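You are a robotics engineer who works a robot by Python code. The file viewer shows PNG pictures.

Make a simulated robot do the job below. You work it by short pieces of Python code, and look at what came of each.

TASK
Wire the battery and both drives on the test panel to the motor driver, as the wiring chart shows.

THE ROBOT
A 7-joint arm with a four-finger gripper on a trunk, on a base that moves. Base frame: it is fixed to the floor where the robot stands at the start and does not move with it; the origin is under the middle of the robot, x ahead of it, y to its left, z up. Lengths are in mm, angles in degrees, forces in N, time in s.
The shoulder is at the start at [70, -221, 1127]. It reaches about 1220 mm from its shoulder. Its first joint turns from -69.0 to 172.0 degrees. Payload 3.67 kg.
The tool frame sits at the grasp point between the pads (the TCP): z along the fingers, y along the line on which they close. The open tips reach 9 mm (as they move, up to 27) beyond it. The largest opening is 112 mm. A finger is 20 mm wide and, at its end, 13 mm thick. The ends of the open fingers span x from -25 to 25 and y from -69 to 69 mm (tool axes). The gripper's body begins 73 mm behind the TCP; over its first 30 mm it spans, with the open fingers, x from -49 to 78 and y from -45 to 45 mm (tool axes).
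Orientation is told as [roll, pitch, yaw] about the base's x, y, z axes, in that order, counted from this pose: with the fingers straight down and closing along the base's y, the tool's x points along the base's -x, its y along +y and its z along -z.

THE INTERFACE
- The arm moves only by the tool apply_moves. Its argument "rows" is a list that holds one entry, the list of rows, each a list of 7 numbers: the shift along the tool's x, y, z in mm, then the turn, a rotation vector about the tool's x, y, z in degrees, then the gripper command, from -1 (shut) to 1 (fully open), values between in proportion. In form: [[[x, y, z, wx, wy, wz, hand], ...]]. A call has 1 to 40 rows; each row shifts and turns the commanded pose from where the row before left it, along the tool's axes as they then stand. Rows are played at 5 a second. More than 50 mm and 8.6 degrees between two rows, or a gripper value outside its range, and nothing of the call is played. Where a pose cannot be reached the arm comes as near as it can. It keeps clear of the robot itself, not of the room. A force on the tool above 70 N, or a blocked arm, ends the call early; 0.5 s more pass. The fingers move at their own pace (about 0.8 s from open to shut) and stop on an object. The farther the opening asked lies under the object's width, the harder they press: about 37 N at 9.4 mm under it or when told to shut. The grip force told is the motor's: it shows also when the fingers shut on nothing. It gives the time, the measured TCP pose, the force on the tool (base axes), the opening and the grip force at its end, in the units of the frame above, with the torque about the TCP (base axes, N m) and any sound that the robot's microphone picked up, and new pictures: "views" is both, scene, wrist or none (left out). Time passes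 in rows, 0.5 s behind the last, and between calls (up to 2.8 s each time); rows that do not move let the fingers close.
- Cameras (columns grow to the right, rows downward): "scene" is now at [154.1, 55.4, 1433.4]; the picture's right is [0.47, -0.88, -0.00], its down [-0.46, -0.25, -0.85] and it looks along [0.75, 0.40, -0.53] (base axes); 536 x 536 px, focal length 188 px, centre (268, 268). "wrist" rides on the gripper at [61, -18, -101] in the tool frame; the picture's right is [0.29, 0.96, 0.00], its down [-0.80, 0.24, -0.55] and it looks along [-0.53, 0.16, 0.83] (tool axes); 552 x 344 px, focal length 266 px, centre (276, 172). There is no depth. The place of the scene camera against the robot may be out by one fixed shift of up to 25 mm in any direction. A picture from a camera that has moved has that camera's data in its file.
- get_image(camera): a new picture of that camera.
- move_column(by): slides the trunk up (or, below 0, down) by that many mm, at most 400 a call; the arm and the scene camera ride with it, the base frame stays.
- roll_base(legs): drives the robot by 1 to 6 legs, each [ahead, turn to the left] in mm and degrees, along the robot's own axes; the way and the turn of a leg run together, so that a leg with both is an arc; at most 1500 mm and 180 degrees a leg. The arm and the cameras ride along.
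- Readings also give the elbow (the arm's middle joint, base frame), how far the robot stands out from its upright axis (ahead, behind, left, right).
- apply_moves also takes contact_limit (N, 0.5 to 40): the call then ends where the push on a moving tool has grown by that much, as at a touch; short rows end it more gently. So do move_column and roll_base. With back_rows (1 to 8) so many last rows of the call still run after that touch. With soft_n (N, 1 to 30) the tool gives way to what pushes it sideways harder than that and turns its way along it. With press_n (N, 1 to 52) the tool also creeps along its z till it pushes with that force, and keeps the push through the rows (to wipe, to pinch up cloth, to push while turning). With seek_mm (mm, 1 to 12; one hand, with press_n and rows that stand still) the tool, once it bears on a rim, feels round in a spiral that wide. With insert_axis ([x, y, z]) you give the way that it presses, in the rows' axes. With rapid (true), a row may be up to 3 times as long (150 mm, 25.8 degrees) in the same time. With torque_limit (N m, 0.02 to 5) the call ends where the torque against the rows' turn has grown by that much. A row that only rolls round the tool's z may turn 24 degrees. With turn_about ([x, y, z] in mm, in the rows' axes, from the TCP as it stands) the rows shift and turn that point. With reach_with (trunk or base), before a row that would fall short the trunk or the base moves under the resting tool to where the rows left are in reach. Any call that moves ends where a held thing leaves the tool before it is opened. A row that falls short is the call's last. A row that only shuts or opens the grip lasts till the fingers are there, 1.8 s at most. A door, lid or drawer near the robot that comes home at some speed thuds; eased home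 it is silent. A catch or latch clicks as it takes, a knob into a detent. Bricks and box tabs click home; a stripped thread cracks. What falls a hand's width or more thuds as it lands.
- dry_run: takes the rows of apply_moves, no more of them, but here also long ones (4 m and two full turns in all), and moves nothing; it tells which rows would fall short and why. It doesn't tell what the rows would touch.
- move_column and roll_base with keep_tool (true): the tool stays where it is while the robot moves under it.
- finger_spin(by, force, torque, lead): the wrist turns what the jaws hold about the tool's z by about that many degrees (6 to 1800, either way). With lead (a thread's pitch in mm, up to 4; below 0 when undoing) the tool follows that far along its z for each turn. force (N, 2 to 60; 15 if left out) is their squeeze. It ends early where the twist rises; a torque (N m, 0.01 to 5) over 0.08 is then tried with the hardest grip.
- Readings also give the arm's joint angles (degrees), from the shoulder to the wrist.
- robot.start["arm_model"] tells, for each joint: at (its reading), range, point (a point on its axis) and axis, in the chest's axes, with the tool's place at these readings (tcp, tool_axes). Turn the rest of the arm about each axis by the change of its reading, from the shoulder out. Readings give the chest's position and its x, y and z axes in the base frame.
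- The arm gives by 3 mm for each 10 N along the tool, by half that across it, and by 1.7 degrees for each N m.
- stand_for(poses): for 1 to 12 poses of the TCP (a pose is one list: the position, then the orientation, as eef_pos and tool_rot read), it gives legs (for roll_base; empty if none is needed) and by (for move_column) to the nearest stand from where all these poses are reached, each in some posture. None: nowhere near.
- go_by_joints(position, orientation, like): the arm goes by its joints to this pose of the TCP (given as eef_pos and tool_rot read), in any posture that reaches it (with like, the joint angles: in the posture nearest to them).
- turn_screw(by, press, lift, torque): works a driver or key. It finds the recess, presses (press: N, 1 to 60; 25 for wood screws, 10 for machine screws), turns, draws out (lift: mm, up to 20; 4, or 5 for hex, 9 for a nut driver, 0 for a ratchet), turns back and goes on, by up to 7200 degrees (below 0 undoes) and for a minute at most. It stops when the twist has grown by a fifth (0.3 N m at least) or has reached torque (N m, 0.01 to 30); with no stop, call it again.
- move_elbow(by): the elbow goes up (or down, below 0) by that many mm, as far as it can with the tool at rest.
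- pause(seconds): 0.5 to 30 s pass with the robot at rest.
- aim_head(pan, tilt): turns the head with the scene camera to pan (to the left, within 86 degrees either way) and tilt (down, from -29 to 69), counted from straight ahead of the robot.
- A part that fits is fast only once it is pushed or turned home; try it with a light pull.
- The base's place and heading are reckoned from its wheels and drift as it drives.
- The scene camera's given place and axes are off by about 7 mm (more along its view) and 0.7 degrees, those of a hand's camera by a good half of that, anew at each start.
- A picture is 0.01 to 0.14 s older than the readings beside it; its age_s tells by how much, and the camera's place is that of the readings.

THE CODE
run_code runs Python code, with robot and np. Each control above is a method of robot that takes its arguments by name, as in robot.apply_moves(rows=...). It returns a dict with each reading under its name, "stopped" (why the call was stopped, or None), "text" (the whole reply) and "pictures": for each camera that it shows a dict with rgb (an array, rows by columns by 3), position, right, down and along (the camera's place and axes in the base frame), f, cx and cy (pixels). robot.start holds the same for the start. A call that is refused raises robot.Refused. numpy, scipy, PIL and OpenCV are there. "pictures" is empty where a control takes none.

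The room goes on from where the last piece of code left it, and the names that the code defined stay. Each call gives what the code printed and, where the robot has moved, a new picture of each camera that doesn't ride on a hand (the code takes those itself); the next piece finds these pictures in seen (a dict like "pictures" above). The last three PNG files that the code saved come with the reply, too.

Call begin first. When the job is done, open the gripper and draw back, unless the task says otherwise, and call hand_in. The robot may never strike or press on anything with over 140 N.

Request:
begin()

```text
The code runs in /workdir/runs/start0.
time: 0.0
eef_pos: [306.6, 315.2, 1347.2]
tool_rot: [0.0, 0.0, 0.0]
wrist_force: [-0.2, 0.5, 0.1]
ft_torque: [0.02, 0.01, -0.02]
finger_gap: 112.1
gripper_force: 0.0
joint angles: [145.8, -2.5, 95.9, 94.2, 145.7, 87.8, -81.4]
elbow: [357.8, -161.9, 1556.4]
trunk travel left (down, up): [-575.0, 265.0]
robot x, y, heading: [-1.0, -0.2, 0.1]
stands out: [444.0, 280.0, 395.0, 300.0]
chest position: [0.1, 0.6, 1125.9]
chest axes: [[1.0, 0.0, -0.0001], [0.0, 1.0, 0.0001], [0.0001, -0.0001, 1.0]]
head pan, tilt: [28.1, 31.7]
at 0 s; pictures: scene
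```

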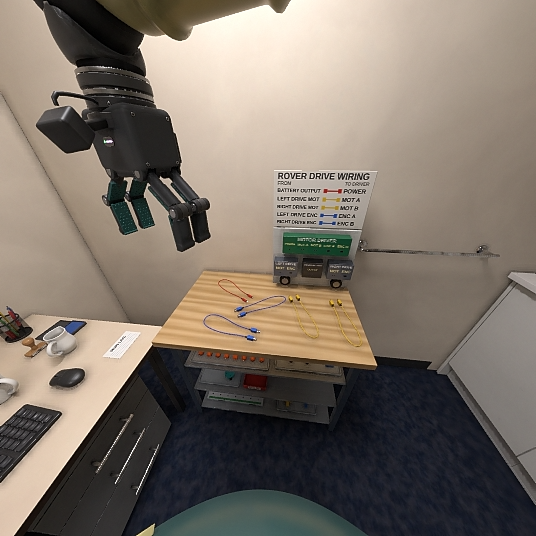

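```python
from PIL import Image
import cv2, json
print({k:v for k,v in robot.start.items() if k not in('pictures',)})
p=robot.start['pictures']['scene']
print({k:v for k,v in p.items() if k!='rgb'})
im=Image.fromarray(p['rgb']).crop((140,150,400,400)).resize((1300,1250),Image.LANCZOS); im.save('a.png')
```

```text
{'stopped': None, 'text': 'time: 0.0\neef_pos: [306.6, 315.2, 1347.2]\ntool_rot: [0.0, 0.0, 0.0]\nwrist_force: [-0.2, 0.5, 0.1]\nft_torque: [0.02, 0.01, -0.02]\nfinger_gap: 112.1\ngripper_force: 0.0\njoint angles: [145.8, -2.5, 95.9, 94.2, 145.7, 87.8, -81.4]\nelbow: [357.8, -161.9, 1556.4]\ntrunk travel left (down, up): [-575.0, 265.0]\nrobot x, y, heading: [-1.0, -0.2, 0.1]\nstands out: [444.0, 280.0, 395.0, 300.0]\nchest position: [0.1, 0.6, 1125.9]\nchest axes: [[1.0, 0.0, -0.0001], [0.0, 1.0, 0.0001], [0.0001, -0.0001, 1.0]]\nhead pan, tilt: [28.1, 31.7]', 'time': 0.0, 'eef_pos': [306.6, 315.2, 1347.2], 'tool_rot': [0.0, 0.0, 0.0], 'wrist_force': [-0.2, 0.5, 0.1], 'ft_torque': [0.02, 0.01, -0.02], 'finger_gap': 112.1, 'gripper_force': 0.0, 'joint angles': [145.8, -2.5, 95.9, 94.2, 145.7, 87.8, -81.4], 'elbow': [357.8, -161.9, 1556.4], 'trunk travel left (down, up)': [-575.0, 265.0], 'robot x, y, heading': [-1.0, -0.2, 0.1], 'stands out': [444.0, 280.0, 395.0, 300.0], 'chest position': [0.1, 0.6, 1125.9], 'chest axes': [[1.0, 0.0, -0.0001], [0.0, 1.0, 0.0001], [0.0001, -0.0001, 1.0]], 'head pan, tilt': [28.1, 31.7], 'arm_model': {'at': [145.78, -2.54, 95.88, 94.18, 145.69, 87.75, -81.35], 'range': [[-66.0, 170.0], [-23.0, 147.0], [-147.0, 147.0], [2.0, 144.0], [-164.0, 164.0], [-115.0, 115.0], [-172.0, 172.0]], 'point': [[69.9, -136.1, 0.1], [69.9, -221.4, 0.1], [157.5, -214.5, 129.0], [358.0, -162.0, 430.5], [355.1, -6.0, 454.6], [306.1, 316.4, 441.8], [306.1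, 316.4, 386.8]], 'axis': [[0.0, -1.0, 0.0001], [0.8269, 0.0, -0.5623], [0.5618, 0.0443, 0.8261], [-0.82, -0.1023, 0.5631], [-0.1502, 0.9879, -0.0392], [-0.9886, -0.1503, -0.0002], [0.0002, 0.0001, -1.0]], 'slides': [False, False, False, False, False, False, False], 'tcp': [306.1, 316.4, 220.3], 'tool_axes': [[-1.0, 0.0001, -0.0002], [0.0001, 1.0, 0.0001], [0.0002, 0.0001, -1.0]]}}
{'position': array([ 154.1,   55.4, 1433.4]), 'right': array([ 4.710e-01, -8.821e-01, -1.000e-04]), 'down': array([-0.4639, -0.2476, -0.8506]), 'along': array([ 0.7503,  0.4007, -0.5258]), 'f': 188.3, 'cx': 268.0, 'cy': 268.0, 'age_s': 0.089}
at 0 s; pictures: a.png
```

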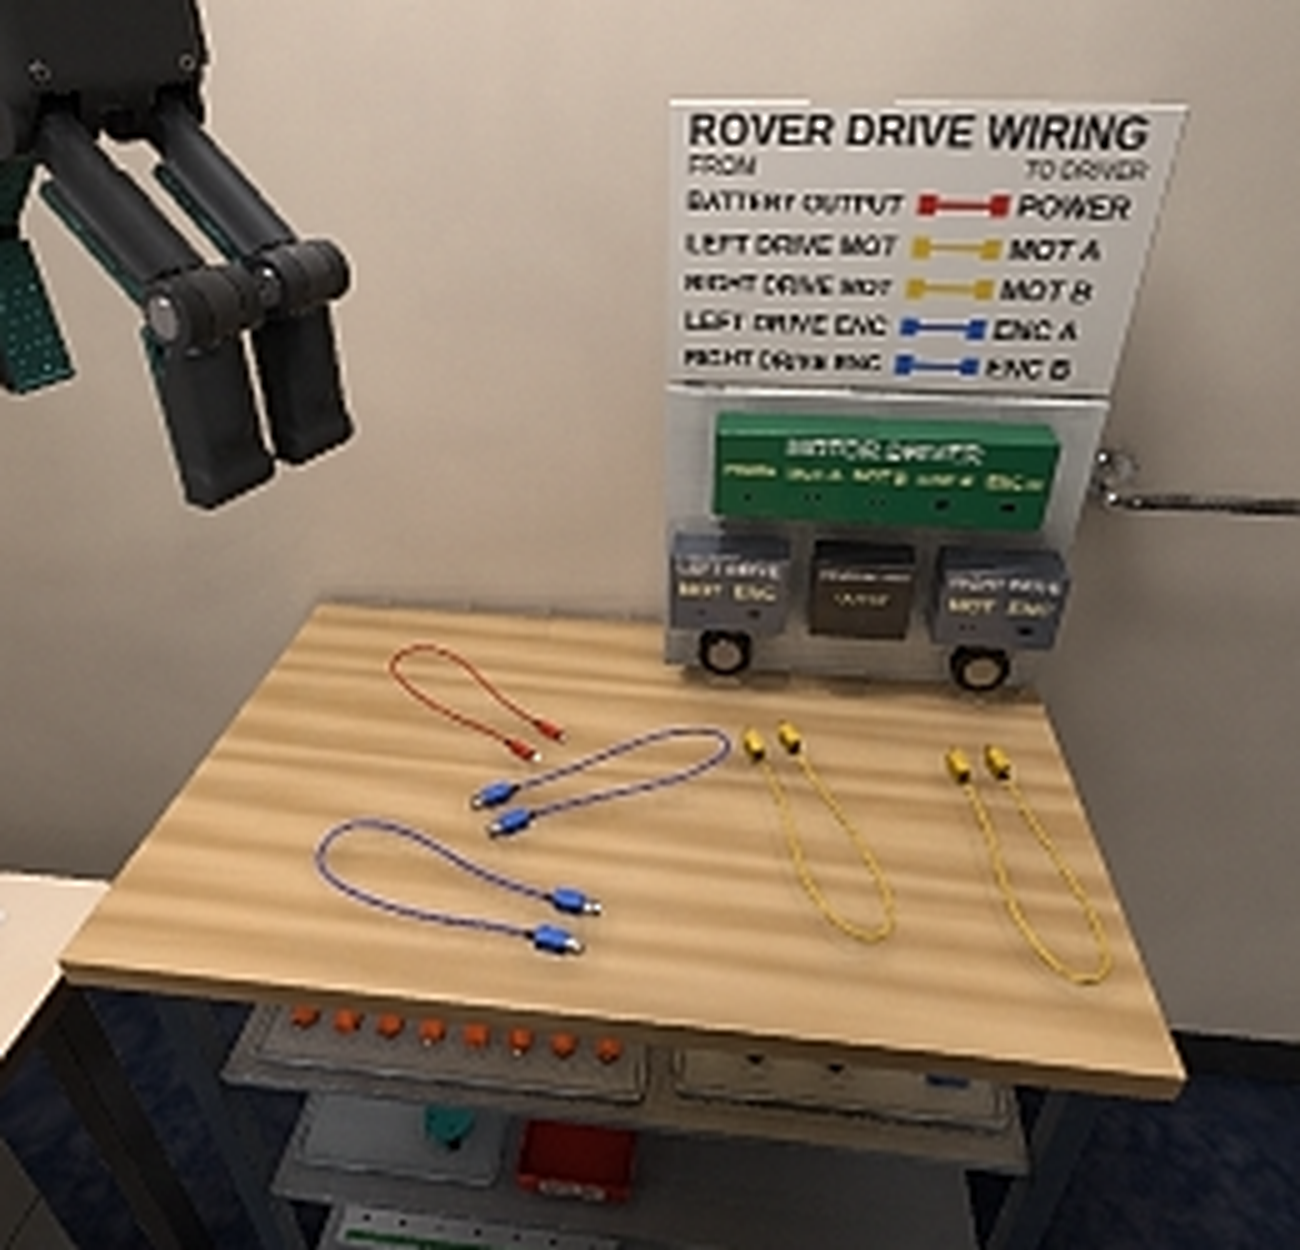

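```python
from scipy.spatial.transform import Rotation as Rot
R0=np.diag([-1.,1,-1])
def rpy2R(r): return Rot.from_euler('xyz',r,degrees=True).as_matrix()@R0
def R2rpy(R): return Rot.from_matrix(R@R0.T).as_euler('xyz',degrees=True)
def ray(c,u,v):
    d=np.array(c['along'])+np.array(c['right'])*(u-c['cx'])/c['f']+np.array(c['down'])*(v-c['cy'])/c['f']
    return np.array(c['position'],float), d/np.linalg.norm(d)
def onz(c,u,v,z):
    o,d=ray(c,u,v); return o+d*(z-o[2])/d[2]
def onplane(c,u,v,p0,n):
    o,d=ray(c,u,v); return o+d*np.dot(np.array(p0)-o,n)/np.dot(d,n)
def proj(c,P):
    q=np.array(P,float)-c['position']; z=q@c['along']
    return np.stack([c['cx']+c['f']*(q@c['right'])/z, c['cy']+c['f']*(q@c['down'])/z],-1)
def tri(obs):
    A=np.zeros((3,3));b=np.zeros(3)
    for c,u,v in obs:
        o,d=ray(c,u,v);M=np.eye(3)-np.outer(d,d);A+=M;b+=M@o
    P=np.linalg.solve(A,b)
    return P,[np.round(proj(c,P)-[u,v],1).tolist() for c,u,v in obs]
def save(c,name,box=None,s=2,grid=0):
    im=Image.fromarray(c['rgb'])
    if box is None: box=(0,0,im.size[0],im.size[1])
    im=im.crop(box); im=im.resize((im.size[0]*s,im.size[1]*s),Image.BICUBIC)
    if grid:
        from PIL import ImageDraw
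        d=ImageDraw.Draw(im)
        for x in range((box[0]//grid+1)*grid,box[2],grid):
            X=(x-box[0]+.5)*s; d.line([X,0,X,8],fill=(255,0,255)); d.text((X+2,8),str(x),fill=(255,0,255))
            for y in range((box[1]//grid+1)*grid,box[3],grid):
                Y=(y-box[1]+.5)*s; d.ellipse([X-1,Y-1,X+1,Y+1],fill=(255,0,255))
        for y in range((box[1]//grid+1)*grid,box[3],grid):
            Y=(y-box[1]+.5)*s; d.line([0,Y,8,Y],fill=(255,0,255)); d.text((10,Y-5),str(y),fill=(255,0,255))
    im.save(name)
np.set_printoptions(precision=2,suppress=True,linewidth=150)
S0=robot.start['pictures']['scene']
r=robot.get_image(camera='wrist'); print(r.keys()); print(r['text'])
W0=r['pictures']['wrist']; print({k:v for k,v in W0.items() if k!='rgb'})
save(W0,'w.png',s=2,grid=50)
for z in (750,850,900):
    print(z,[onz(S0,*q,z) for q in [(204,271),(152.5,342.5),(376.5,365),(348,290)]])
```

```text
dict_keys(['stopped', 'text', 'taken', 'pictures'])
taken
{'position': array([ 243.6,  297.2, 1448. ]), 'right': array([-0.29,  0.96,  0.  ]), 'down': array([0.8 , 0.24, 0.55]), 'along': array([ 0.53,  0.16, -0.83]), 'f': 266.1, 'cx': 276.0, 'cy': 172.0, 'age_s': 0.118}
750 [array([892.63, 938.06, 750.  ]), array([374.32, 724.16, 750.  ]), array([ 708.97, -111.28,  750.  ]), array([1133.7 ,   52.13,  750.  ])]
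850 [array([784.56, 808.9 , 850.  ]), array([342.09, 626.3 , 850.  ]), array([627.78, -86.89, 850.  ]), array([990.36,  52.61, 850.  ])]
900 [array([730.53, 744.32, 900.  ]), array([325.98, 577.37, 900.  ]), array([587.18, -74.69, 900.  ]), array([918.69,  52.85, 900.  ])]
at 0 s; pictures: w.png
```

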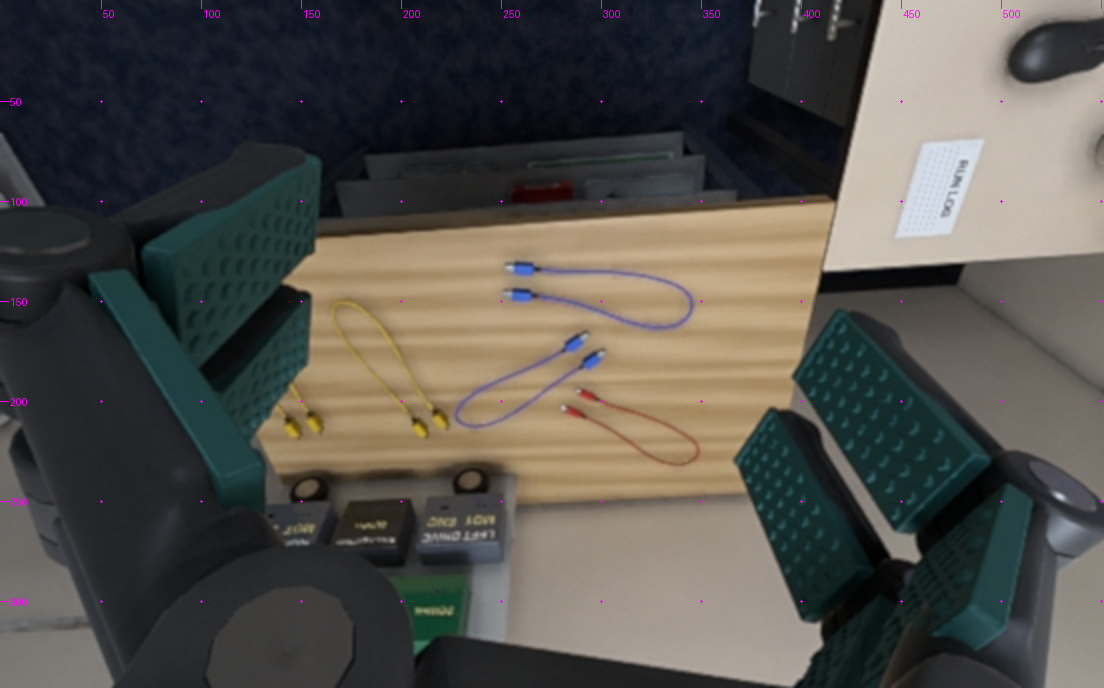

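```python
np.set_printoptions(precision=3,suppress=True,linewidth=150)
print(W0['right'],W0['down'],W0['along'])
def s0(x,y): return (S0,140+x/5-.5,150+y/5-.5)
def w0(x,y): return (W0,x/2-.5,y/2-.5)
for n,a,b in [('FL',(62,963),(833,196)),('blue1a',(553,938),(523,268)),('blue1b',(572,900),(520,295)),('blue2a',(510,823),(575,344)),('red',(520,749),(588,396)),('yel',(753,744),(441,419)),('yel3',(959,765),(315,423)),('wheelL',(727,654),(470,482)),('panelBL',(667,662),(517,477))]:
    print(n,*tri([s0(*a),w0(*b)]))
```

```text
[-0.289  0.957  0.001] [0.797 0.24  0.554] [ 0.531  0.16  -0.832]
FL [353.951 690.149 792.454] [[-2.2, 0.9], [-2.8, 2.2]]
blue1a [545.47  345.961 816.052] [[-0.5, 0.5], [-0.6, 0.9]]
blue1b [585.13  352.662 815.077] [[-0.4, 0.4], [-0.5, 0.7]]
blue2a [639.969 450.35  808.865] [[0.1, -0.1], [0.1, -0.1]]
red [726.252 499.165 809.183] [[-0.0, 0.0], [-0.1, 0.1]]
yel [821.363 290.659 827.631] [[-0.1, 0.1], [-0.1, 0.2]]
yel3 [878.397 107.098 833.992] [[0.0, -0.0], [0.0, -0.0]]
wheelL [916.031 360.191 853.251] [[0.1, -0.1], [0.1, -0.2]]
panelBL [938.696 441.89  800.816] [[0.1, -0.2], [0.2, -0.3]]
at 0 s; pictures: none, as the robot has not moved
```

```python
for z in (750,790):
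    print(z,[onz(S0,*q,z) for q in [(162,326),(28,533),(152,345)]])
print([onz(S0,*q,0) for q in [(333,430),(190,410),(130,530),(268,490)]])
a=onz(S0,152.0,342.3,805); b=onz(S0,376.5,365,805); print(a,b,np.degrees(np.arctan2(b[0]-a[0],a[1]-b[1])))
r=robot.roll_base(legs=[[0,22]]); print(r['text'])
```

```text
750 [array([451.032, 767.647, 750.   ]), array([-45.388, 522.123, 750.   ]), array([365.673, 714.776, 750.   ])]
790 [array([433.652, 725.959, 790.   ]), array([-33.712, 494.805, 790.   ]), array([353.29 , 676.182, 790.   ])]
[array([739.687, -77.739,  -0.   ]), array([406.296, 766.906,   0.   ]), array([-47.463, 644.658,   0.   ]), array([344.806, 157.41 ,   0.   ])]
[356.253 672.885 805.   ] [664.314 -97.862 805.   ] 21.786179424216478
time: 1.8
eef_pos: [160.1, 411.4, 1347.5]
tool_rot: [0.0, -0.1, 22.9]
wrist_force: [-0.3, -0.1, 0.3]
ft_torque: [0.01, -0.06, -0.01]
finger_gap: 112.1
gripper_force: 0.0
joint angles: [145.7, -2.5, 95.9, 94.2, 145.7, 87.8, -81.3]
elbow: [392.8, -8.8, 1557.5]
trunk travel left (down, up): [-575.0, 265.0]
robot x, y, heading: [0.9, 0.4, 23.0]
stands out: [445.0, 280.0, 395.0, 300.0]
chest position: [0.1, 1.0, 1125.9]
chest axes: [[0.9212, 0.3891, -0.0002], [-0.3891, 0.9212, -0.0002], [0.0001, 0.0003, 1.0]]
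head pan, tilt: [28.1, 31.7]
at 2 s; pictures: scene
```

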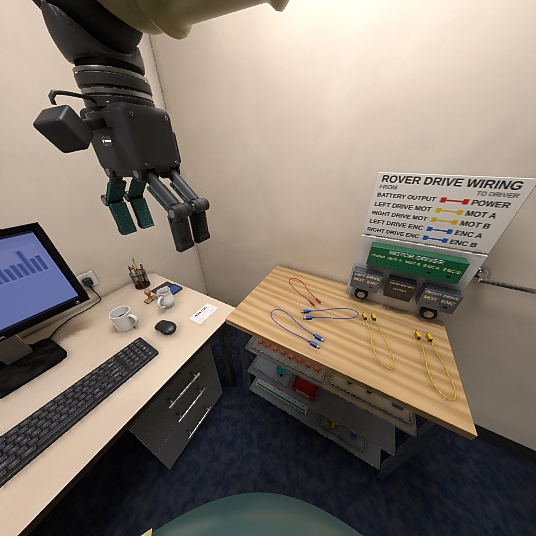

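```python
AM=robot.start['arm_model']
JP=np.array(AM['point']);JA=np.array(AM['axis']);JA/=np.linalg.norm(JA,axis=1)[:,None];Q0=np.array(AM['at']);JR=np.array(AM['range'])
T0p=np.array(AM['tcp']);T0R=np.array(AM['tool_axes']).T
def fk(q,allp=False):
    R=np.eye(3);t=np.zeros(3);pts=[];ax=[]
    for i in range(7):
        pts.append(R@JP[i]+t);ax.append(R@JA[i])
        Ri=Rot.from_rotvec(JA[i]*np.radians(q[i]-Q0[i])).as_matrix()
        t=R@(JP[i]-Ri@JP[i])+t;R=R@Ri
    if allp: return R@T0p+t,R@T0R,np.array(pts),np.array(ax)
    return R@T0p+t,R@T0R
def ik(p,R,q0,it=80,wc=0.02):
    q=np.array(q0,float);mid=JR.mean(1);half=(JR[:,1]-JR[:,0])/2
    for k in range(it):
        P,Rr,pts,ax=fk(q,True)
        e=np.r_[(p-P)/300,Rot.from_matrix(R@Rr.T).as_rotvec()]
        J=np.vstack([np.cross(ax,P-pts).T/300,ax.T])
        Ji=J.T@np.linalg.inv(J@J.T+1e-3*np.eye(6))
        dq=Ji@e
        if k<it-15: dq+=(np.eye(7)-Ji@J)@(-((q-mid)/half)**5*wc*10)
        dq=np.degrees(dq);m=np.abs(dq).max()
        if m>15:dq*=15/m
        q=np.clip(q+dq,JR[:,0],JR[:,1])
    P,Rr=fk(q)
    return q,np.linalg.norm(p-P),np.degrees(np.linalg.norm(Rot.from_matrix(R@Rr.T).as_rotvec()))
print(fk(np.zeros(7),True))
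r=robot.aim_head(pan=-8,tilt=35); S1=r['pictures']['scene']
save(S1,'a.png',box=(140,140,400,400),s=4,grid=20)
```

```text
(array([   69.781,  -221.628, -1221.375]), array([[-1., -0., -0.],
       [-0.,  1., -0.],
       [ 0., -0., -1.]]), array([[   69.9  ,  -136.1  ,     0.1  ],
       [   69.895,  -221.4  ,     0.116],
       [   69.95 ,  -221.442,  -155.886],
       [   33.359,  -221.509,  -519.919],
       [   69.848,  -221.546,  -673.522],
       [   69.83 ,  -221.574,  -999.875],
       [   69.829,  -221.592, -1054.875]]), array([[ 0., -1.,  0.],
       [-1.,  0., -0.],
       [ 0., -0., -1.],
       [ 0.,  1., -0.],
       [-0., -0., -1.],
       [ 0., -1.,  0.],
       [-0., -0., -1.]]))
at 3 s; pictures: scene, a.png
```

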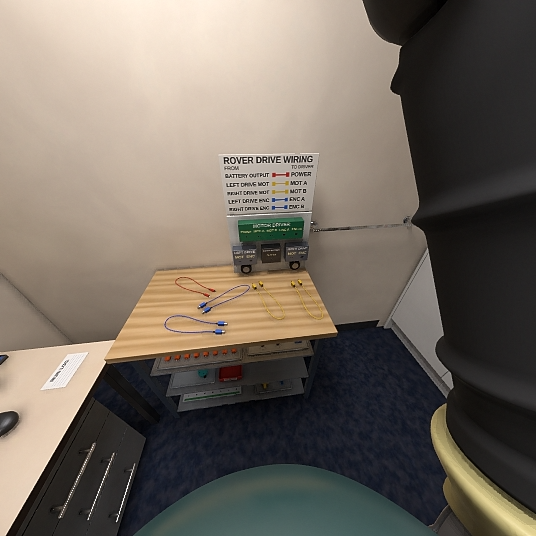

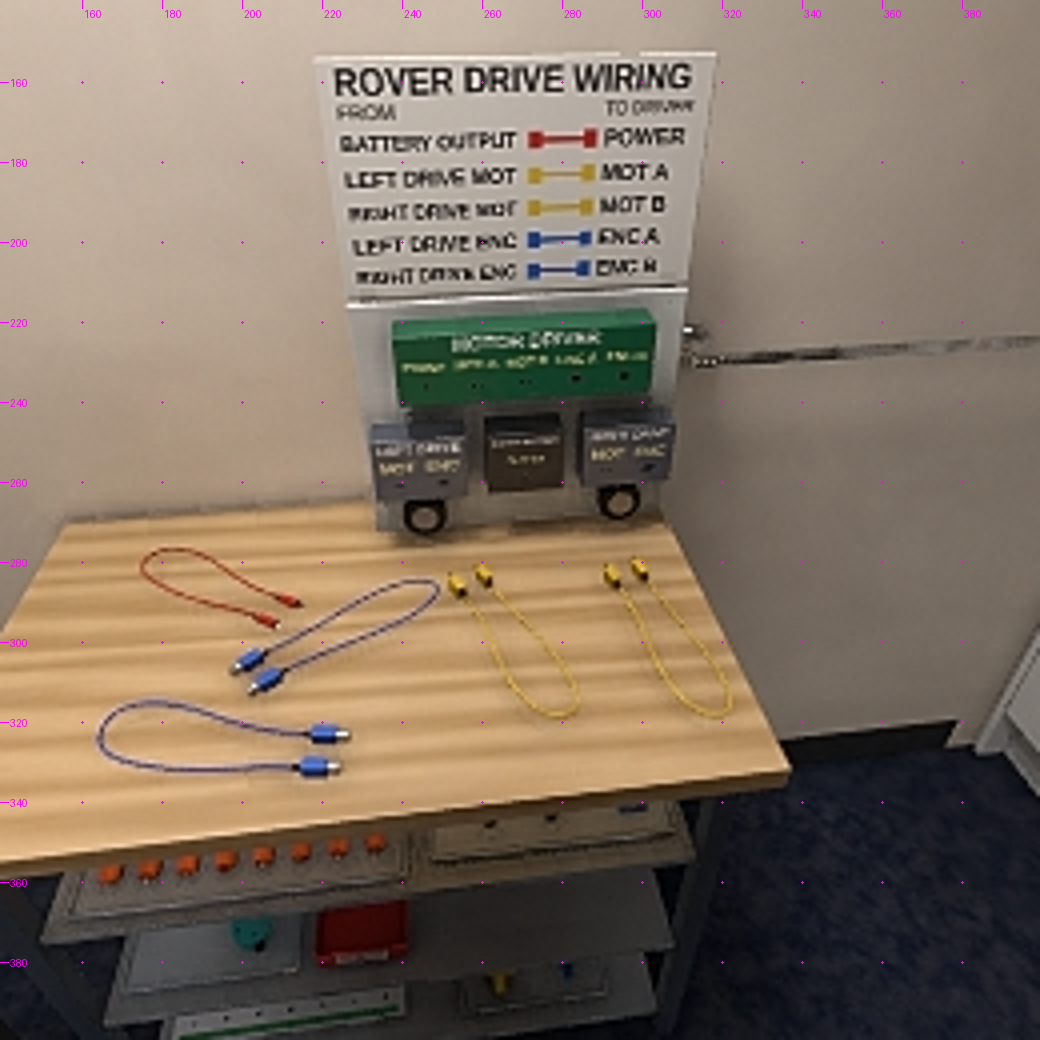

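```python
r=robot.roll_base(legs=[[140,0]]); print(r['text'])
r=robot.aim_head(pan=-5,tilt=40); S2=r['pictures']['scene']
save(S2,'a.png',box=(110,110,400,400),s=4,grid=20)
```

```text
time: 4.6
eef_pos: [288.6, 464.5, 1349.1]
tool_rot: [0.0, -0.2, 22.8]
wrist_force: [-1.2, 0.1, 1.1]
ft_torque: [0.03, -0.06, 0.02]
finger_gap: 112.1
gripper_force: 0.0
joint angles: [145.8, -2.5, 96.0, 94.2, 145.7, 87.8, -81.3]
elbow: [524.9, 44.0, 1556.2]
trunk travel left (down, up): [-575.0, 265.0]
robot x, y, heading: [131.6, 56.9, 22.9]
stands out: [442.0, 280.0, 394.0, 300.0]
chest position: [128.4, 53.8, 1127.2]
chest axes: [[0.9217, 0.3879, 0.0017], [-0.3879, 0.9217, 0.0001], [-0.0016, -0.0007, 1.0]]
head pan, tilt: [-8.1, 35.1]
at 6 s; pictures: scene, a.png
```

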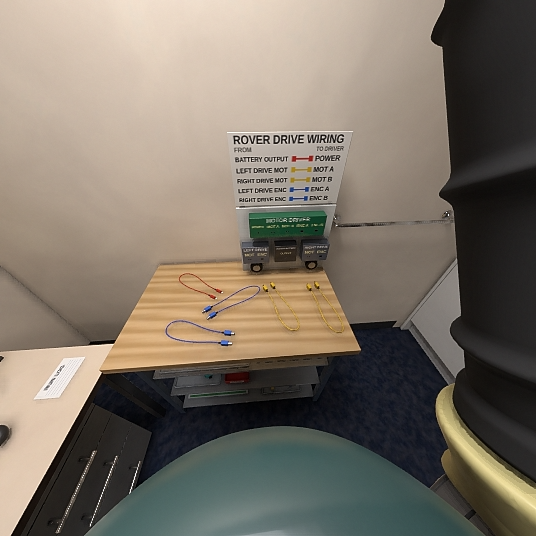

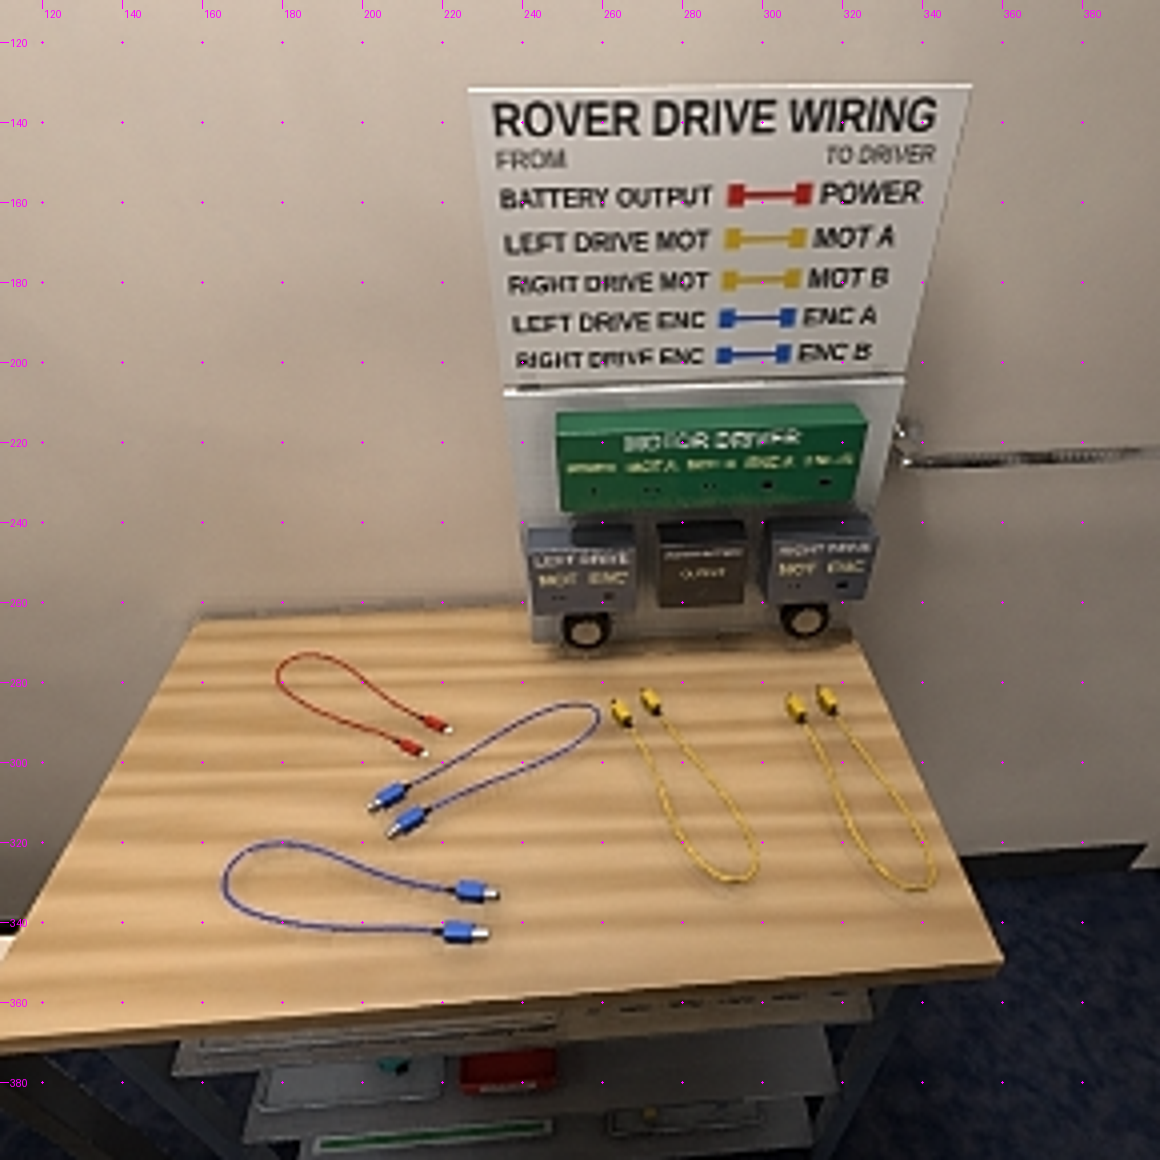

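```python
TH=22.0
RT=Rot.from_euler('z',TH,degrees=True).as_matrix()   # table -> base
def camT(c):
    d=dict(c)
    for k in('position','right','down','along'): d[k]=RT.T@np.array(c[k],float)
    return d
ST={}
def upd(r):
    ST['p']=RT.T@np.array(r['eef_pos']);ST['R']=RT.T@rpy2R(r['tool_rot']);ST['q']=np.array(r['joint angles'])
    ST['F']=RT.T@np.array(r['wrist_force']);ST['M']=RT.T@np.array(r['ft_torque']);ST['gap']=r['finger_gap'];ST['gf']=r['gripper_force'];ST['r']=r
    ST['cp']=RT.T@np.array(r['chest position']);ST['cR']=RT.T@np.array(r['chest axes']).T
    return r
def show(tag=''):
    r=ST['r'];extra=[l for l in r['text'].split('\n') if not l.startswith(('time','eef_pos','tool_rot','wrist_force','ft_torque','finger_gap','gripper_force','joint angles','elbow','trunk travel','robot x','stands out','chest','head pan'))]
    print(tag,'t',r['time'],'p',ST['p'].round(1),'rpy',R2rpy(ST['R']).round(1),'F',ST['F'].round(1),'gap',ST['gap'],'gf',ST['gf'],'q',ST['q'].round(0),'stop',r['stopped'],extra)
def TR(yaw=0,lean=0,roll=0):
    # lean>0: fingers point toward the heading (yaw); camera is behind
    return Rot.from_euler('z',yaw,degrees=True).as_matrix()@Rot.from_euler('x',roll,degrees=True).as_matrix()@Rot.from_euler('y',-lean,degrees=True).as_matrix()@R0
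GR=[1.0]
def g_of(gap): return float(np.clip(gap/56.-1,-1,1))
def mkrows(wps,step=30,dstep=7,g=None,p0=None,Rs=None):
    p=ST['p'].copy() if p0 is None else p0; R=ST['R'].copy() if Rs is None else Rs; rows=[]
    g=GR[0] if g is None else g
    for (p1,R1) in wps:
        p1=np.array(p1,float); R1=R if R1 is None else R1
        rv=Rot.from_matrix(R.T@R1).as_rotvec()
        n=max(1,int(np.ceil(max(np.linalg.norm(p1-p)/step,np.degrees(np.linalg.norm(rv))/dstep))))
        dp=(p1-p)/n;dR=Rot.from_rotvec(rv/n).as_matrix()
        for i in range(n):
            rows.append([*map(float,R.T@dp),*map(float,np.degrees(rv/n)),g]);R=R@dR
        p=p1
    return rows
def play(rows,**kw):
    for i in range(0,len(rows),40):
        r=upd(robot.apply_moves(rows=[rows[i:i+40]],**kw))
        if r['stopped']: print('STOPPED',r['stopped']);break
    return r
def go(p,R=None,step=30,dstep=7,g=None,**kw):
    if g is not None: GR[0]=g
    return play(mkrows([(p,R)],step,dstep),**kw)
def dry(wps):
    rows=mkrows(wps,step=100,dstep=20)
    r=robot.dry_run(rows=[rows]);print(r['text']);return r
def wimg():
    c=camT(robot.get_image(camera='wrist')['pictures']['wrist']);c['tp']=ST['p'].copy();c['tR']=ST['R'].copy();c['gap']=ST['gap'];return c
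def simg(): return camT(robot.get_image(camera='scene')['pictures']['scene'])
def ikT(p,R,q0=None): return ik(ST['cR'].T@(np.array(p)-ST['cp']),ST['cR'].T@R,ST['q'] if q0 is None else q0)
upd(robot.pause(seconds=0.5));show()
S2T=camT(S2)
def s2(x,y,z=815): return onz(S2T,110+x/4-.5,110+y/4-.5,z).round(0)
for n,q in dict(b1a=(460,932),b1b=(470,891),b2a=(410,820),b2b=(390,796),ra=(410,746),rb=(435,723),y1=(621,712),y2=(651,702),y3=(795,708),y4=(827,699),pBL=(533,640),pBR=(852,640),FR=(1003,960),BL=(200,620)).items(): print(n,s2(*q))
dry([((740,0,1100),TR())])
print(ikT((740,0,1100),TR()))
```

```text
t 6.2 p [ 443.5  323.2 1347. ] rpy [-0.  -0.1  0.8] F [-0.2  1.4 -0.1] gap 112.1 gf 0.2 q [146.  -2.  96.  94. 146.  88. -81.] stop None ['mean force: [0.13, -0.1, 0.32]']
b1a [639. 117. 815.]
b1b [677. 113. 815.]
b2a [758. 177. 815.]
b2b [788. 201. 815.]
ra [853. 192. 815.]
rb [885. 170. 815.]
y1 [887. -34. 815.]
y2 [900. -68. 815.]
y3 [ 879. -228.  815.]
y4 [ 890. -267.  815.]
pBL [1018.   67.  815.]
pBR [ 989. -325.  815.]
FR [ 582. -330.  815.]
BL [1088.  491.  815.]
every row is in reach
(array([ 122.185,   32.437,   76.202,  114.772,  116.298,   83.124, -101.76 ]), np.float64(2.309878702129797e-13), np.float64(1.746186112061764e-14))
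at 6 s; pictures: scene
```

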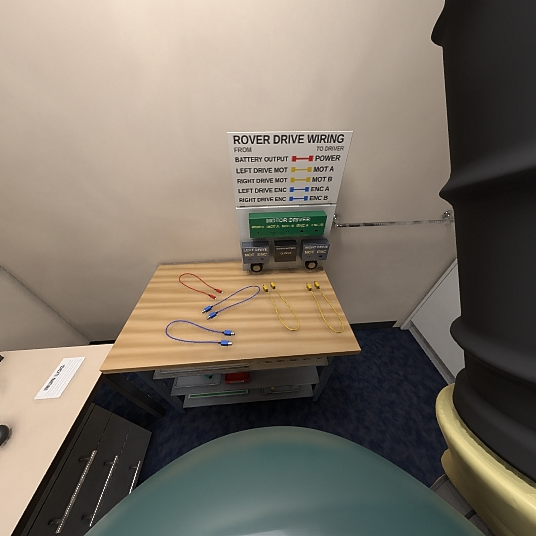

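```python
go((720,-100,1080),TR(0,15));show()
c=wimg();W1=c;save(c,'w.png',s=2,grid=50)
```

```text
t 10.7 p [ 719.8 -100.4 1080.8] rpy [ -0.1 -14.7   0.4] F [-0.6  0.4  0.4] gap 112.1 gf 0.1 q [ 130.   45.   68.  130.  102.   76. -100.] stop None ["joints allow a turn about the tool's z of: [320.0, -70.0]"]
at 11 s; pictures: scene, w.png
```

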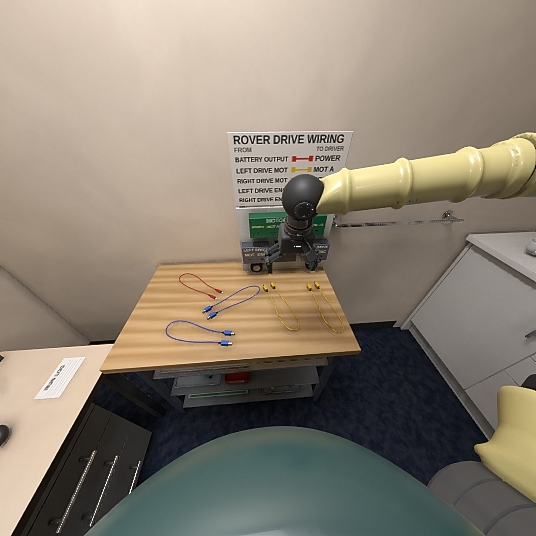

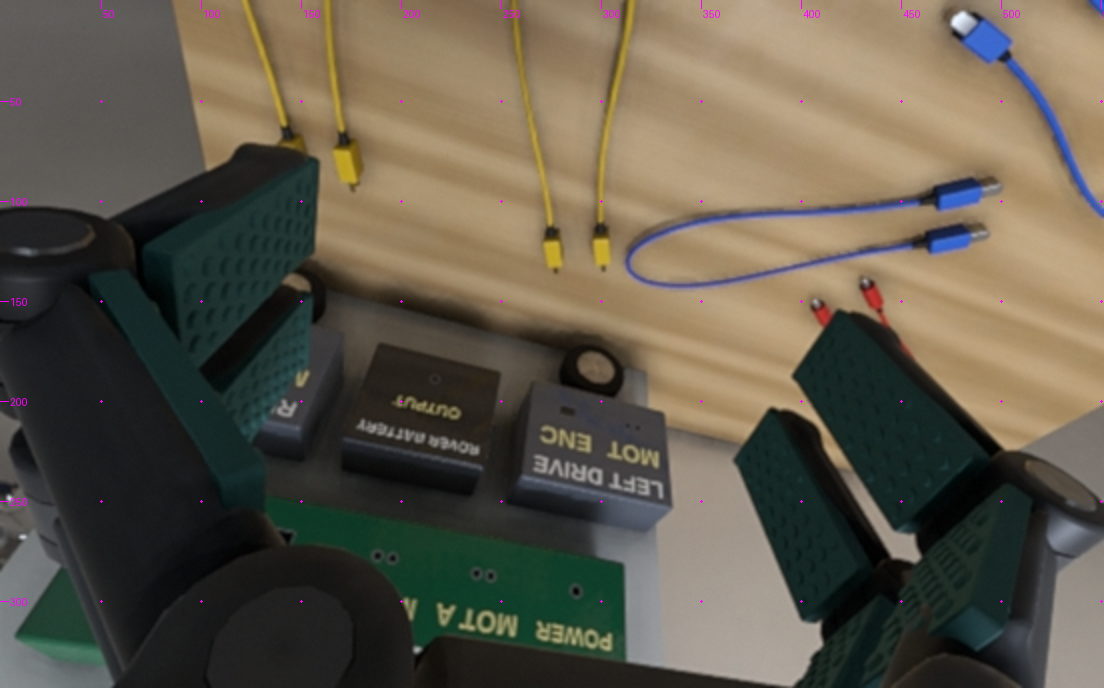

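```python
def ortho(c,o,ex,ey,w,h,s,name=None,grid=10,lab=None):
    # picture of plane through o; ex to right, ey up; w,h in mm; s px/mm
    o=np.array(o,float);ex=np.array(ex,float);ey=np.array(ey,float)
    X,Y=np.meshgrid((np.arange(int(w*s))+.5)/s-w/2,h/2-(np.arange(int(h*s))+.5)/s)
    P=o+X[...,None]*ex+Y[...,None]*ey
    uv=proj(c,P).astype(np.float32);z=(P-c['position'])@c['along'];uv[z<=0]=-1
    im=cv2.remap(c['rgb'],uv[...,0],uv[...,1],cv2.INTER_CUBIC)
    im=np.ascontiguousarray(im)
    if grid:
        a0=o@ex;b0=o@ey
        for a in np.arange(np.ceil((a0-w/2)/grid)*grid,a0+w/2,grid):
            x=int((a-a0+w/2)*s);cv2.putText(im,'%d'%(a*(lab[0] if lab else 1)),(x-12,12),0,0.38,(255,0,255),1)
            for b in np.arange(np.ceil((b0-h/2)/grid)*grid,b0+h/2,grid):
                y=int((h/2-(b-b0))*s);cv2.circle(im,(x,y),1,(255,0,255),-1)
        for b in np.arange(np.ceil((b0-h/2)/grid)*grid,b0+h/2,grid):
            y=int((h/2-(b-b0))*s);cv2.putText(im,'%d'%(b*(lab[1] if lab else 1)),(0,y+4),0,0.38,(255,0,255),1)
    if name: Image.fromarray(im).save(name)
    return im
def top(c,u,v,z,w=120,h=100,s=8,name=None,grid=10): return ortho(c,(u,v,z),(0,-1,0),(1,0,0),w,h,s,name,grid,(-1,1))
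def front(c,u,v,z,w=120,h=100,s=8,name=None,grid=10): return ortho(c,(u,v,z),(0,-1,0),(0,0,1),w,h,s,name,grid,(-1,1))
go((800,-60,920),TR(0,10));show()
W2=wimg();save(W2,'w.png',s=2,grid=50)
```

```text
t 12.7 p [800.  -60.4 919.5] rpy [ -0.2 -10.3  -0.2] F [-0.3  0.6 -0.3] gap 112.1 gf 0.1 q [116.  36.  61. 120.  92.  67. -99.] stop None ["joints allow a turn about the tool's z of: [270.0, -70.0]"]
at 13 s; pictures: scene, w.png
```

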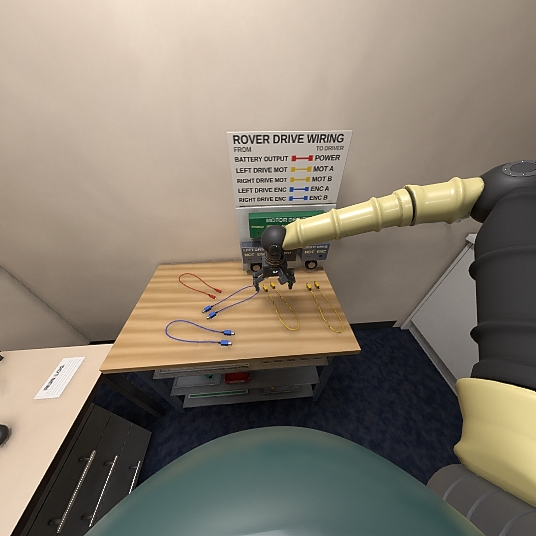

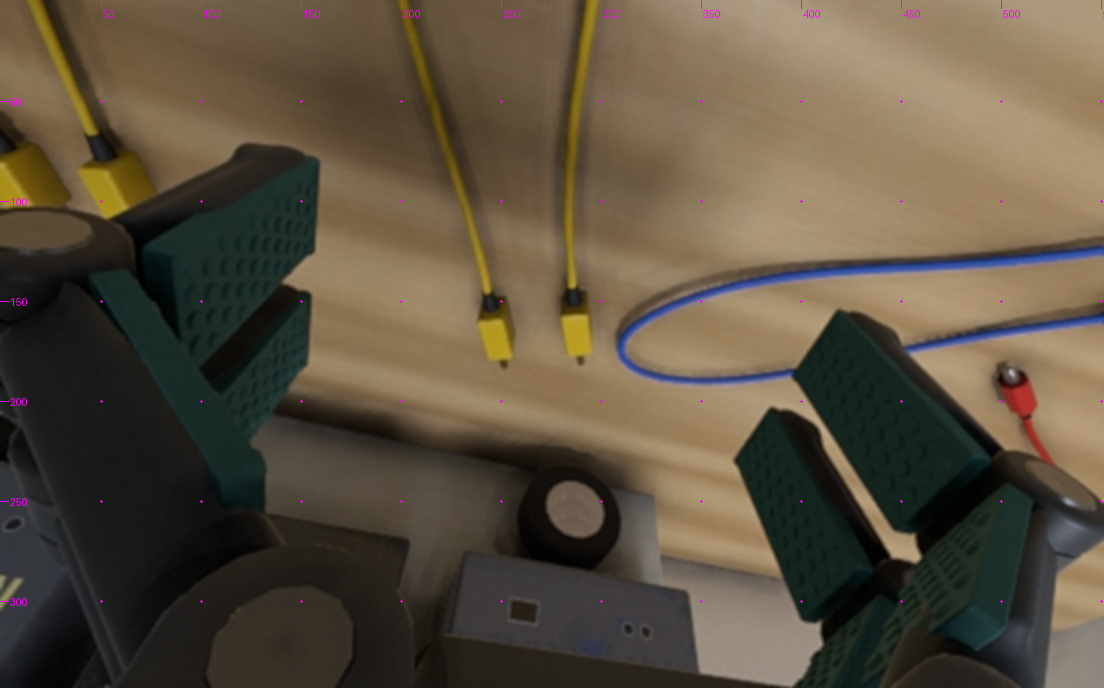

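```python
go((830,10,900),TR(-80,10));show()
W3=wimg();save(W3,'w.png',s=2,grid=50)
```

```text
t 15.6 p [831.6   8.7 900.9] rpy [ -0.4  -9.9 -80.2] F [-0.2 -0.5  0.1] gap 112.1 gf 0.1 q [114.  21.  59. 105. 104.  74. -23.] stop None ["joints allow a turn about the tool's z of: [230.0, -150.0]"]
at 16 s; pictures: scene, w.png
```

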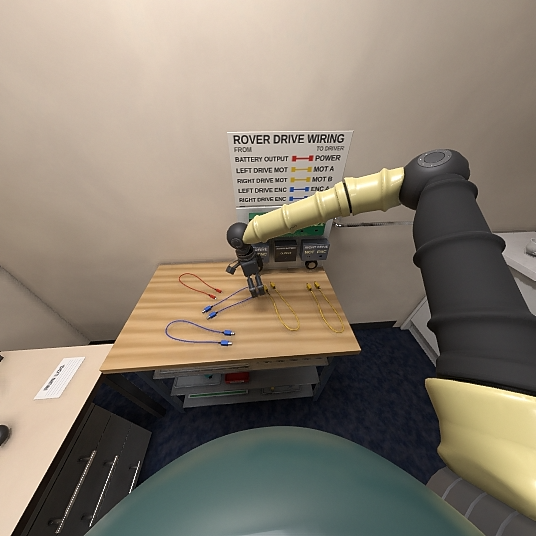

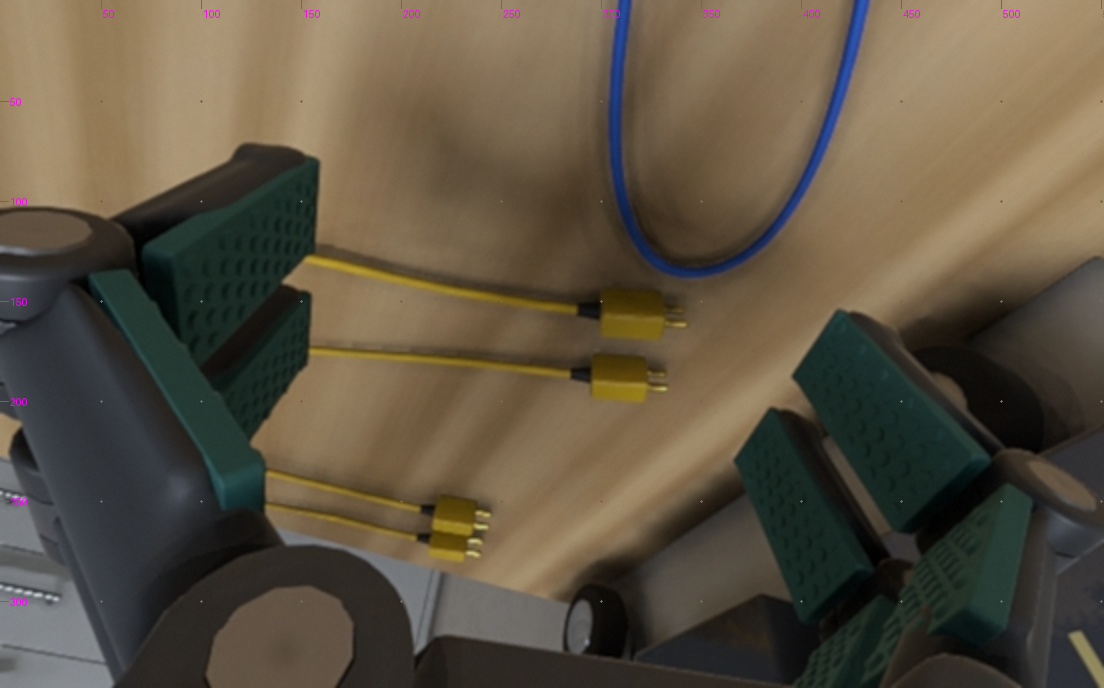

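```python
save(W3,'a.png',box=(280,130,360,210),s=12,grid=10)
save(W2,'b.png',box=(225,135,305,195),s=12,grid=10)
```

```text
at 16 s; pictures: a.png, b.png
```

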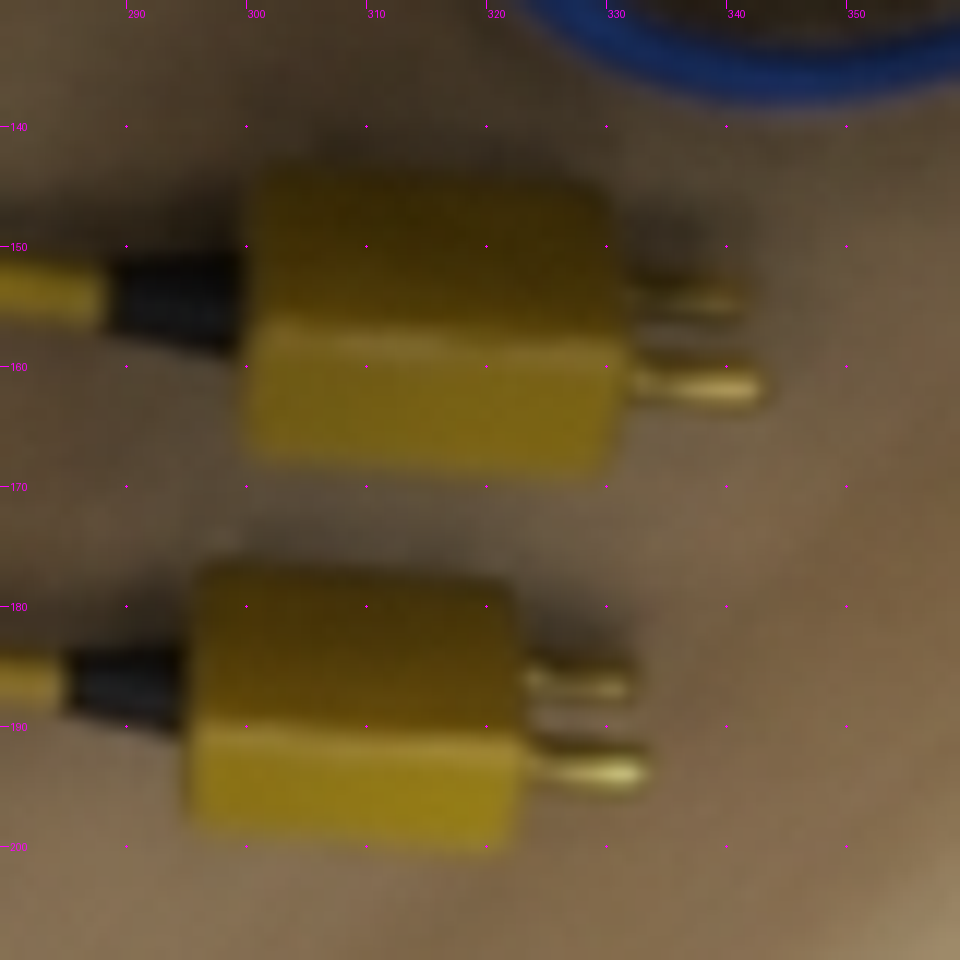

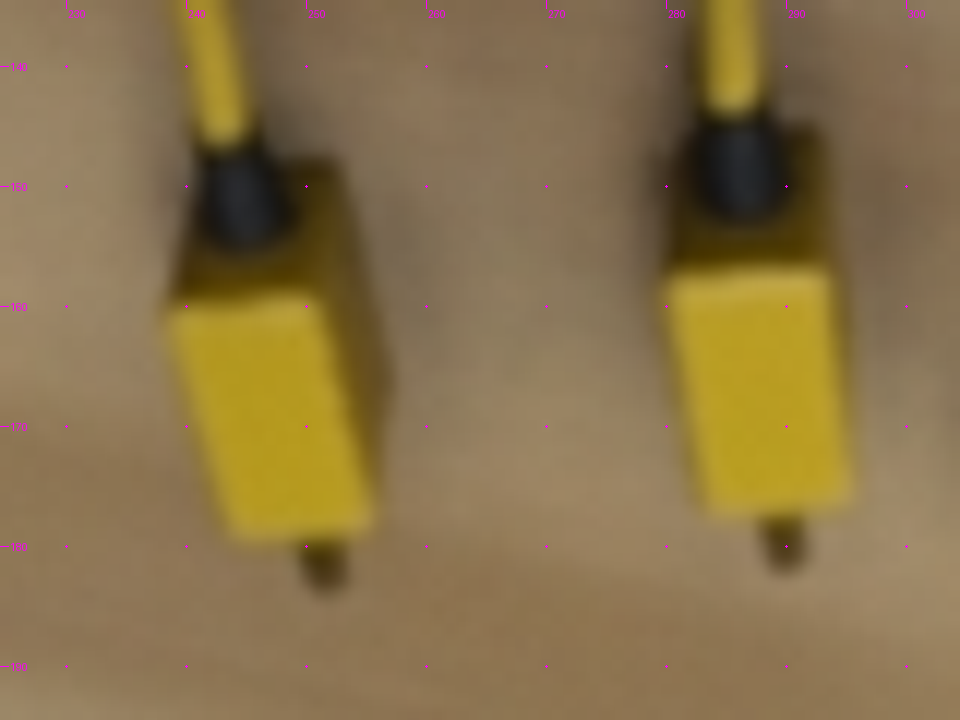

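```python
for n,a,b in [('top rear L',(293.5,156.5),(300.3,156.3)),('top rear R',(280,157.3),(299.7,167.8)),('top front L',(295.5,176.5),(332,158.3)),('top front R',(283,177.5),(330,169.3)),('bot rear L',(293,145),(301,142.5)),('pin tip top',(289.8,181.5),(343,162)),('relief end',(285.5,143.5),(288.3,154.3)),
              ('2top rear L',(251,158.8),(295.2,189.8)),('2top rear R',(238.2,160),(295,198.5)),('2top front L',(255.8,178.5),(323.5,191.3)),('2top front R',(243.8,179.5),(322,200.5)),('2bot rear L',(252.5,147.5),(296,176.3))]:
    print(n,*tri([(W2,*a),(W3,*b)]))
for c in (W1,W2,W3):
    print(c['tR'].T@(c['position']-c['tp']),c['tR'].T@c['right'],c['tR'].T@c['down'],c['tR'].T@c['along'])
```

```text
top rear L [865.871 -32.65  826.543] [[-0.7, 1.1], [-0.8, -1.2]]
top rear R [871.434 -43.679 826.   ] [[-0.8, 1.3], [-0.9, -1.5]]
top front L [888.893 -22.752 826.238] [[-0.5, 0.9], [-0.7, -1.1]]
top front R [894.35  -33.519 825.91 ] [[-0.5, 0.9], [-0.6, -1.0]]
bot rear L [867.011 -32.753 808.031] [[-0.5, 0.7], [-0.5, -0.9]]
pin tip top [901.215 -24.489 822.021] [[-0.5, 0.9], [-0.7, -1.1]]
relief end [860.166 -41.948 817.964] [[-0.4, 0.7], [-0.5, -0.7]]
2top rear L [880.917 -68.137 826.527] [[-0.6, 1.1], [-0.7, -1.2]]
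2top rear R [886.714 -78.987 825.899] [[-0.6, 1.1], [-0.6, -1.1]]
2top front L [904.12 -58.13 826.1 ] [[-0.4, 0.8], [-0.5, -0.9]]
2top front R [909.512 -69.027 826.144] [[-0.5, 0.9], [-0.6, -1.0]]
2bot rear L [882.067 -68.619 808.492] [[-0.5, 0.9], [-0.6, -0.9]]
[  62.507  -18.831 -101.451] [0.287 0.958 0.001] [-0.797  0.239 -0.554] [-0.531  0.159  0.833]
[  62.537  -20.188 -101.346] [0.286 0.958 0.   ] [-0.799  0.239 -0.552] [-0.529  0.157  0.834]
[  62.15   -20.498 -100.443] [ 0.286  0.958 -0.   ] [-0.798  0.238 -0.554] [-0.531  0.159  0.832]
at 16 s; pictures: none, as the robot has not moved
```

```python
go((800,0,960),TR(0,20))
PV=[]
for p in [(850,0,930),(850,-130,930),(850,-260,930),(850,-250,1030),(850,-130,1030),(850,0,1030)]:
    go(p,TR(0,45));show();PV.append(wimg())
def sheet(cs,name,nc=2,s=1.3):
    ims=[cv2.resize(c['rgb'][::-1,::-1] if isinstance(c,dict) else c,None,fx=s,fy=s,interpolation=cv2.INTER_CUBIC) for c in cs]
    while len(ims)%nc: ims.append(np.zeros_like(ims[0]))
    Image.fromarray(np.vstack([np.hstack(ims[i:i+nc]) for i in range(0,len(ims),nc)])).save(name)
sheet(PV,'a.png')
```

```text
t 19.7 p [851.3  -0.9 929.5] rpy [  0.2 -44.6  -0.2] F [0.4 0.3 0.3] gap 112.1 gf 0.0 q [118.  26.  55. 125.  50.  68. -67.] stop None ["joints allow a turn about the tool's z of: [310.0, -150.0]"]
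 t 21.3 p [ 848.2 -129.8  929.8] rpy [  0.2 -45.1  -0.2] F [ 0.2 -0.4  0.2] gap 112.1 gf 0.0 q [122.  41.  48. 131.  45.  63. -74.] stop None ["joints allow a turn about the tool's z of: [300.0, -180.0]"]
 t 22.9 p [ 850.3 -260.4  930.3] rpy [  0.2 -45.1  -0.2] F [-0.1 -0.4  0.9] gap 112.1 gf 0.1 q [128.  57.  40. 131.  43.  55. -87.] stop None ["joints allow a turn about the tool's z of: [280.0, -200.0]"]
 t 24.2 p [ 850. -248. 1030.] rpy [ -0.5 -45.1   0.4] F [-0.2  0.8  0.3] gap 112.1 gf 0.1 q [138.  56.  42. 131.  57.  57. -95.] stop None ["joints allow a turn about the tool's z of: [280.0, -220.0]"]
 t 25.4 p [ 849.1 -130.5 1030.1] rpy [ -0.  -45.1  -0.3] F [ 0.  -0.2 -0.2] gap 112.1 gf 0.1 q [133.  42.  49. 130.  58.  61. -81.] stop None ["joints allow a turn about the tool's z of: [300.0, -190.0]"]
 t 26.8 p [ 850.9    0.3 1029.2] rpy [  0.  -44.5  -0. ] F [-0.3  0.1 -0.5] gap 112.1 gf 0.0 q [128.  27.  56. 125.  62.  65. -74.] stop None ["joints allow a turn about the tool's z of: [290.0, -140.0]"]
at 27 s; pictures: scene, a.png
```

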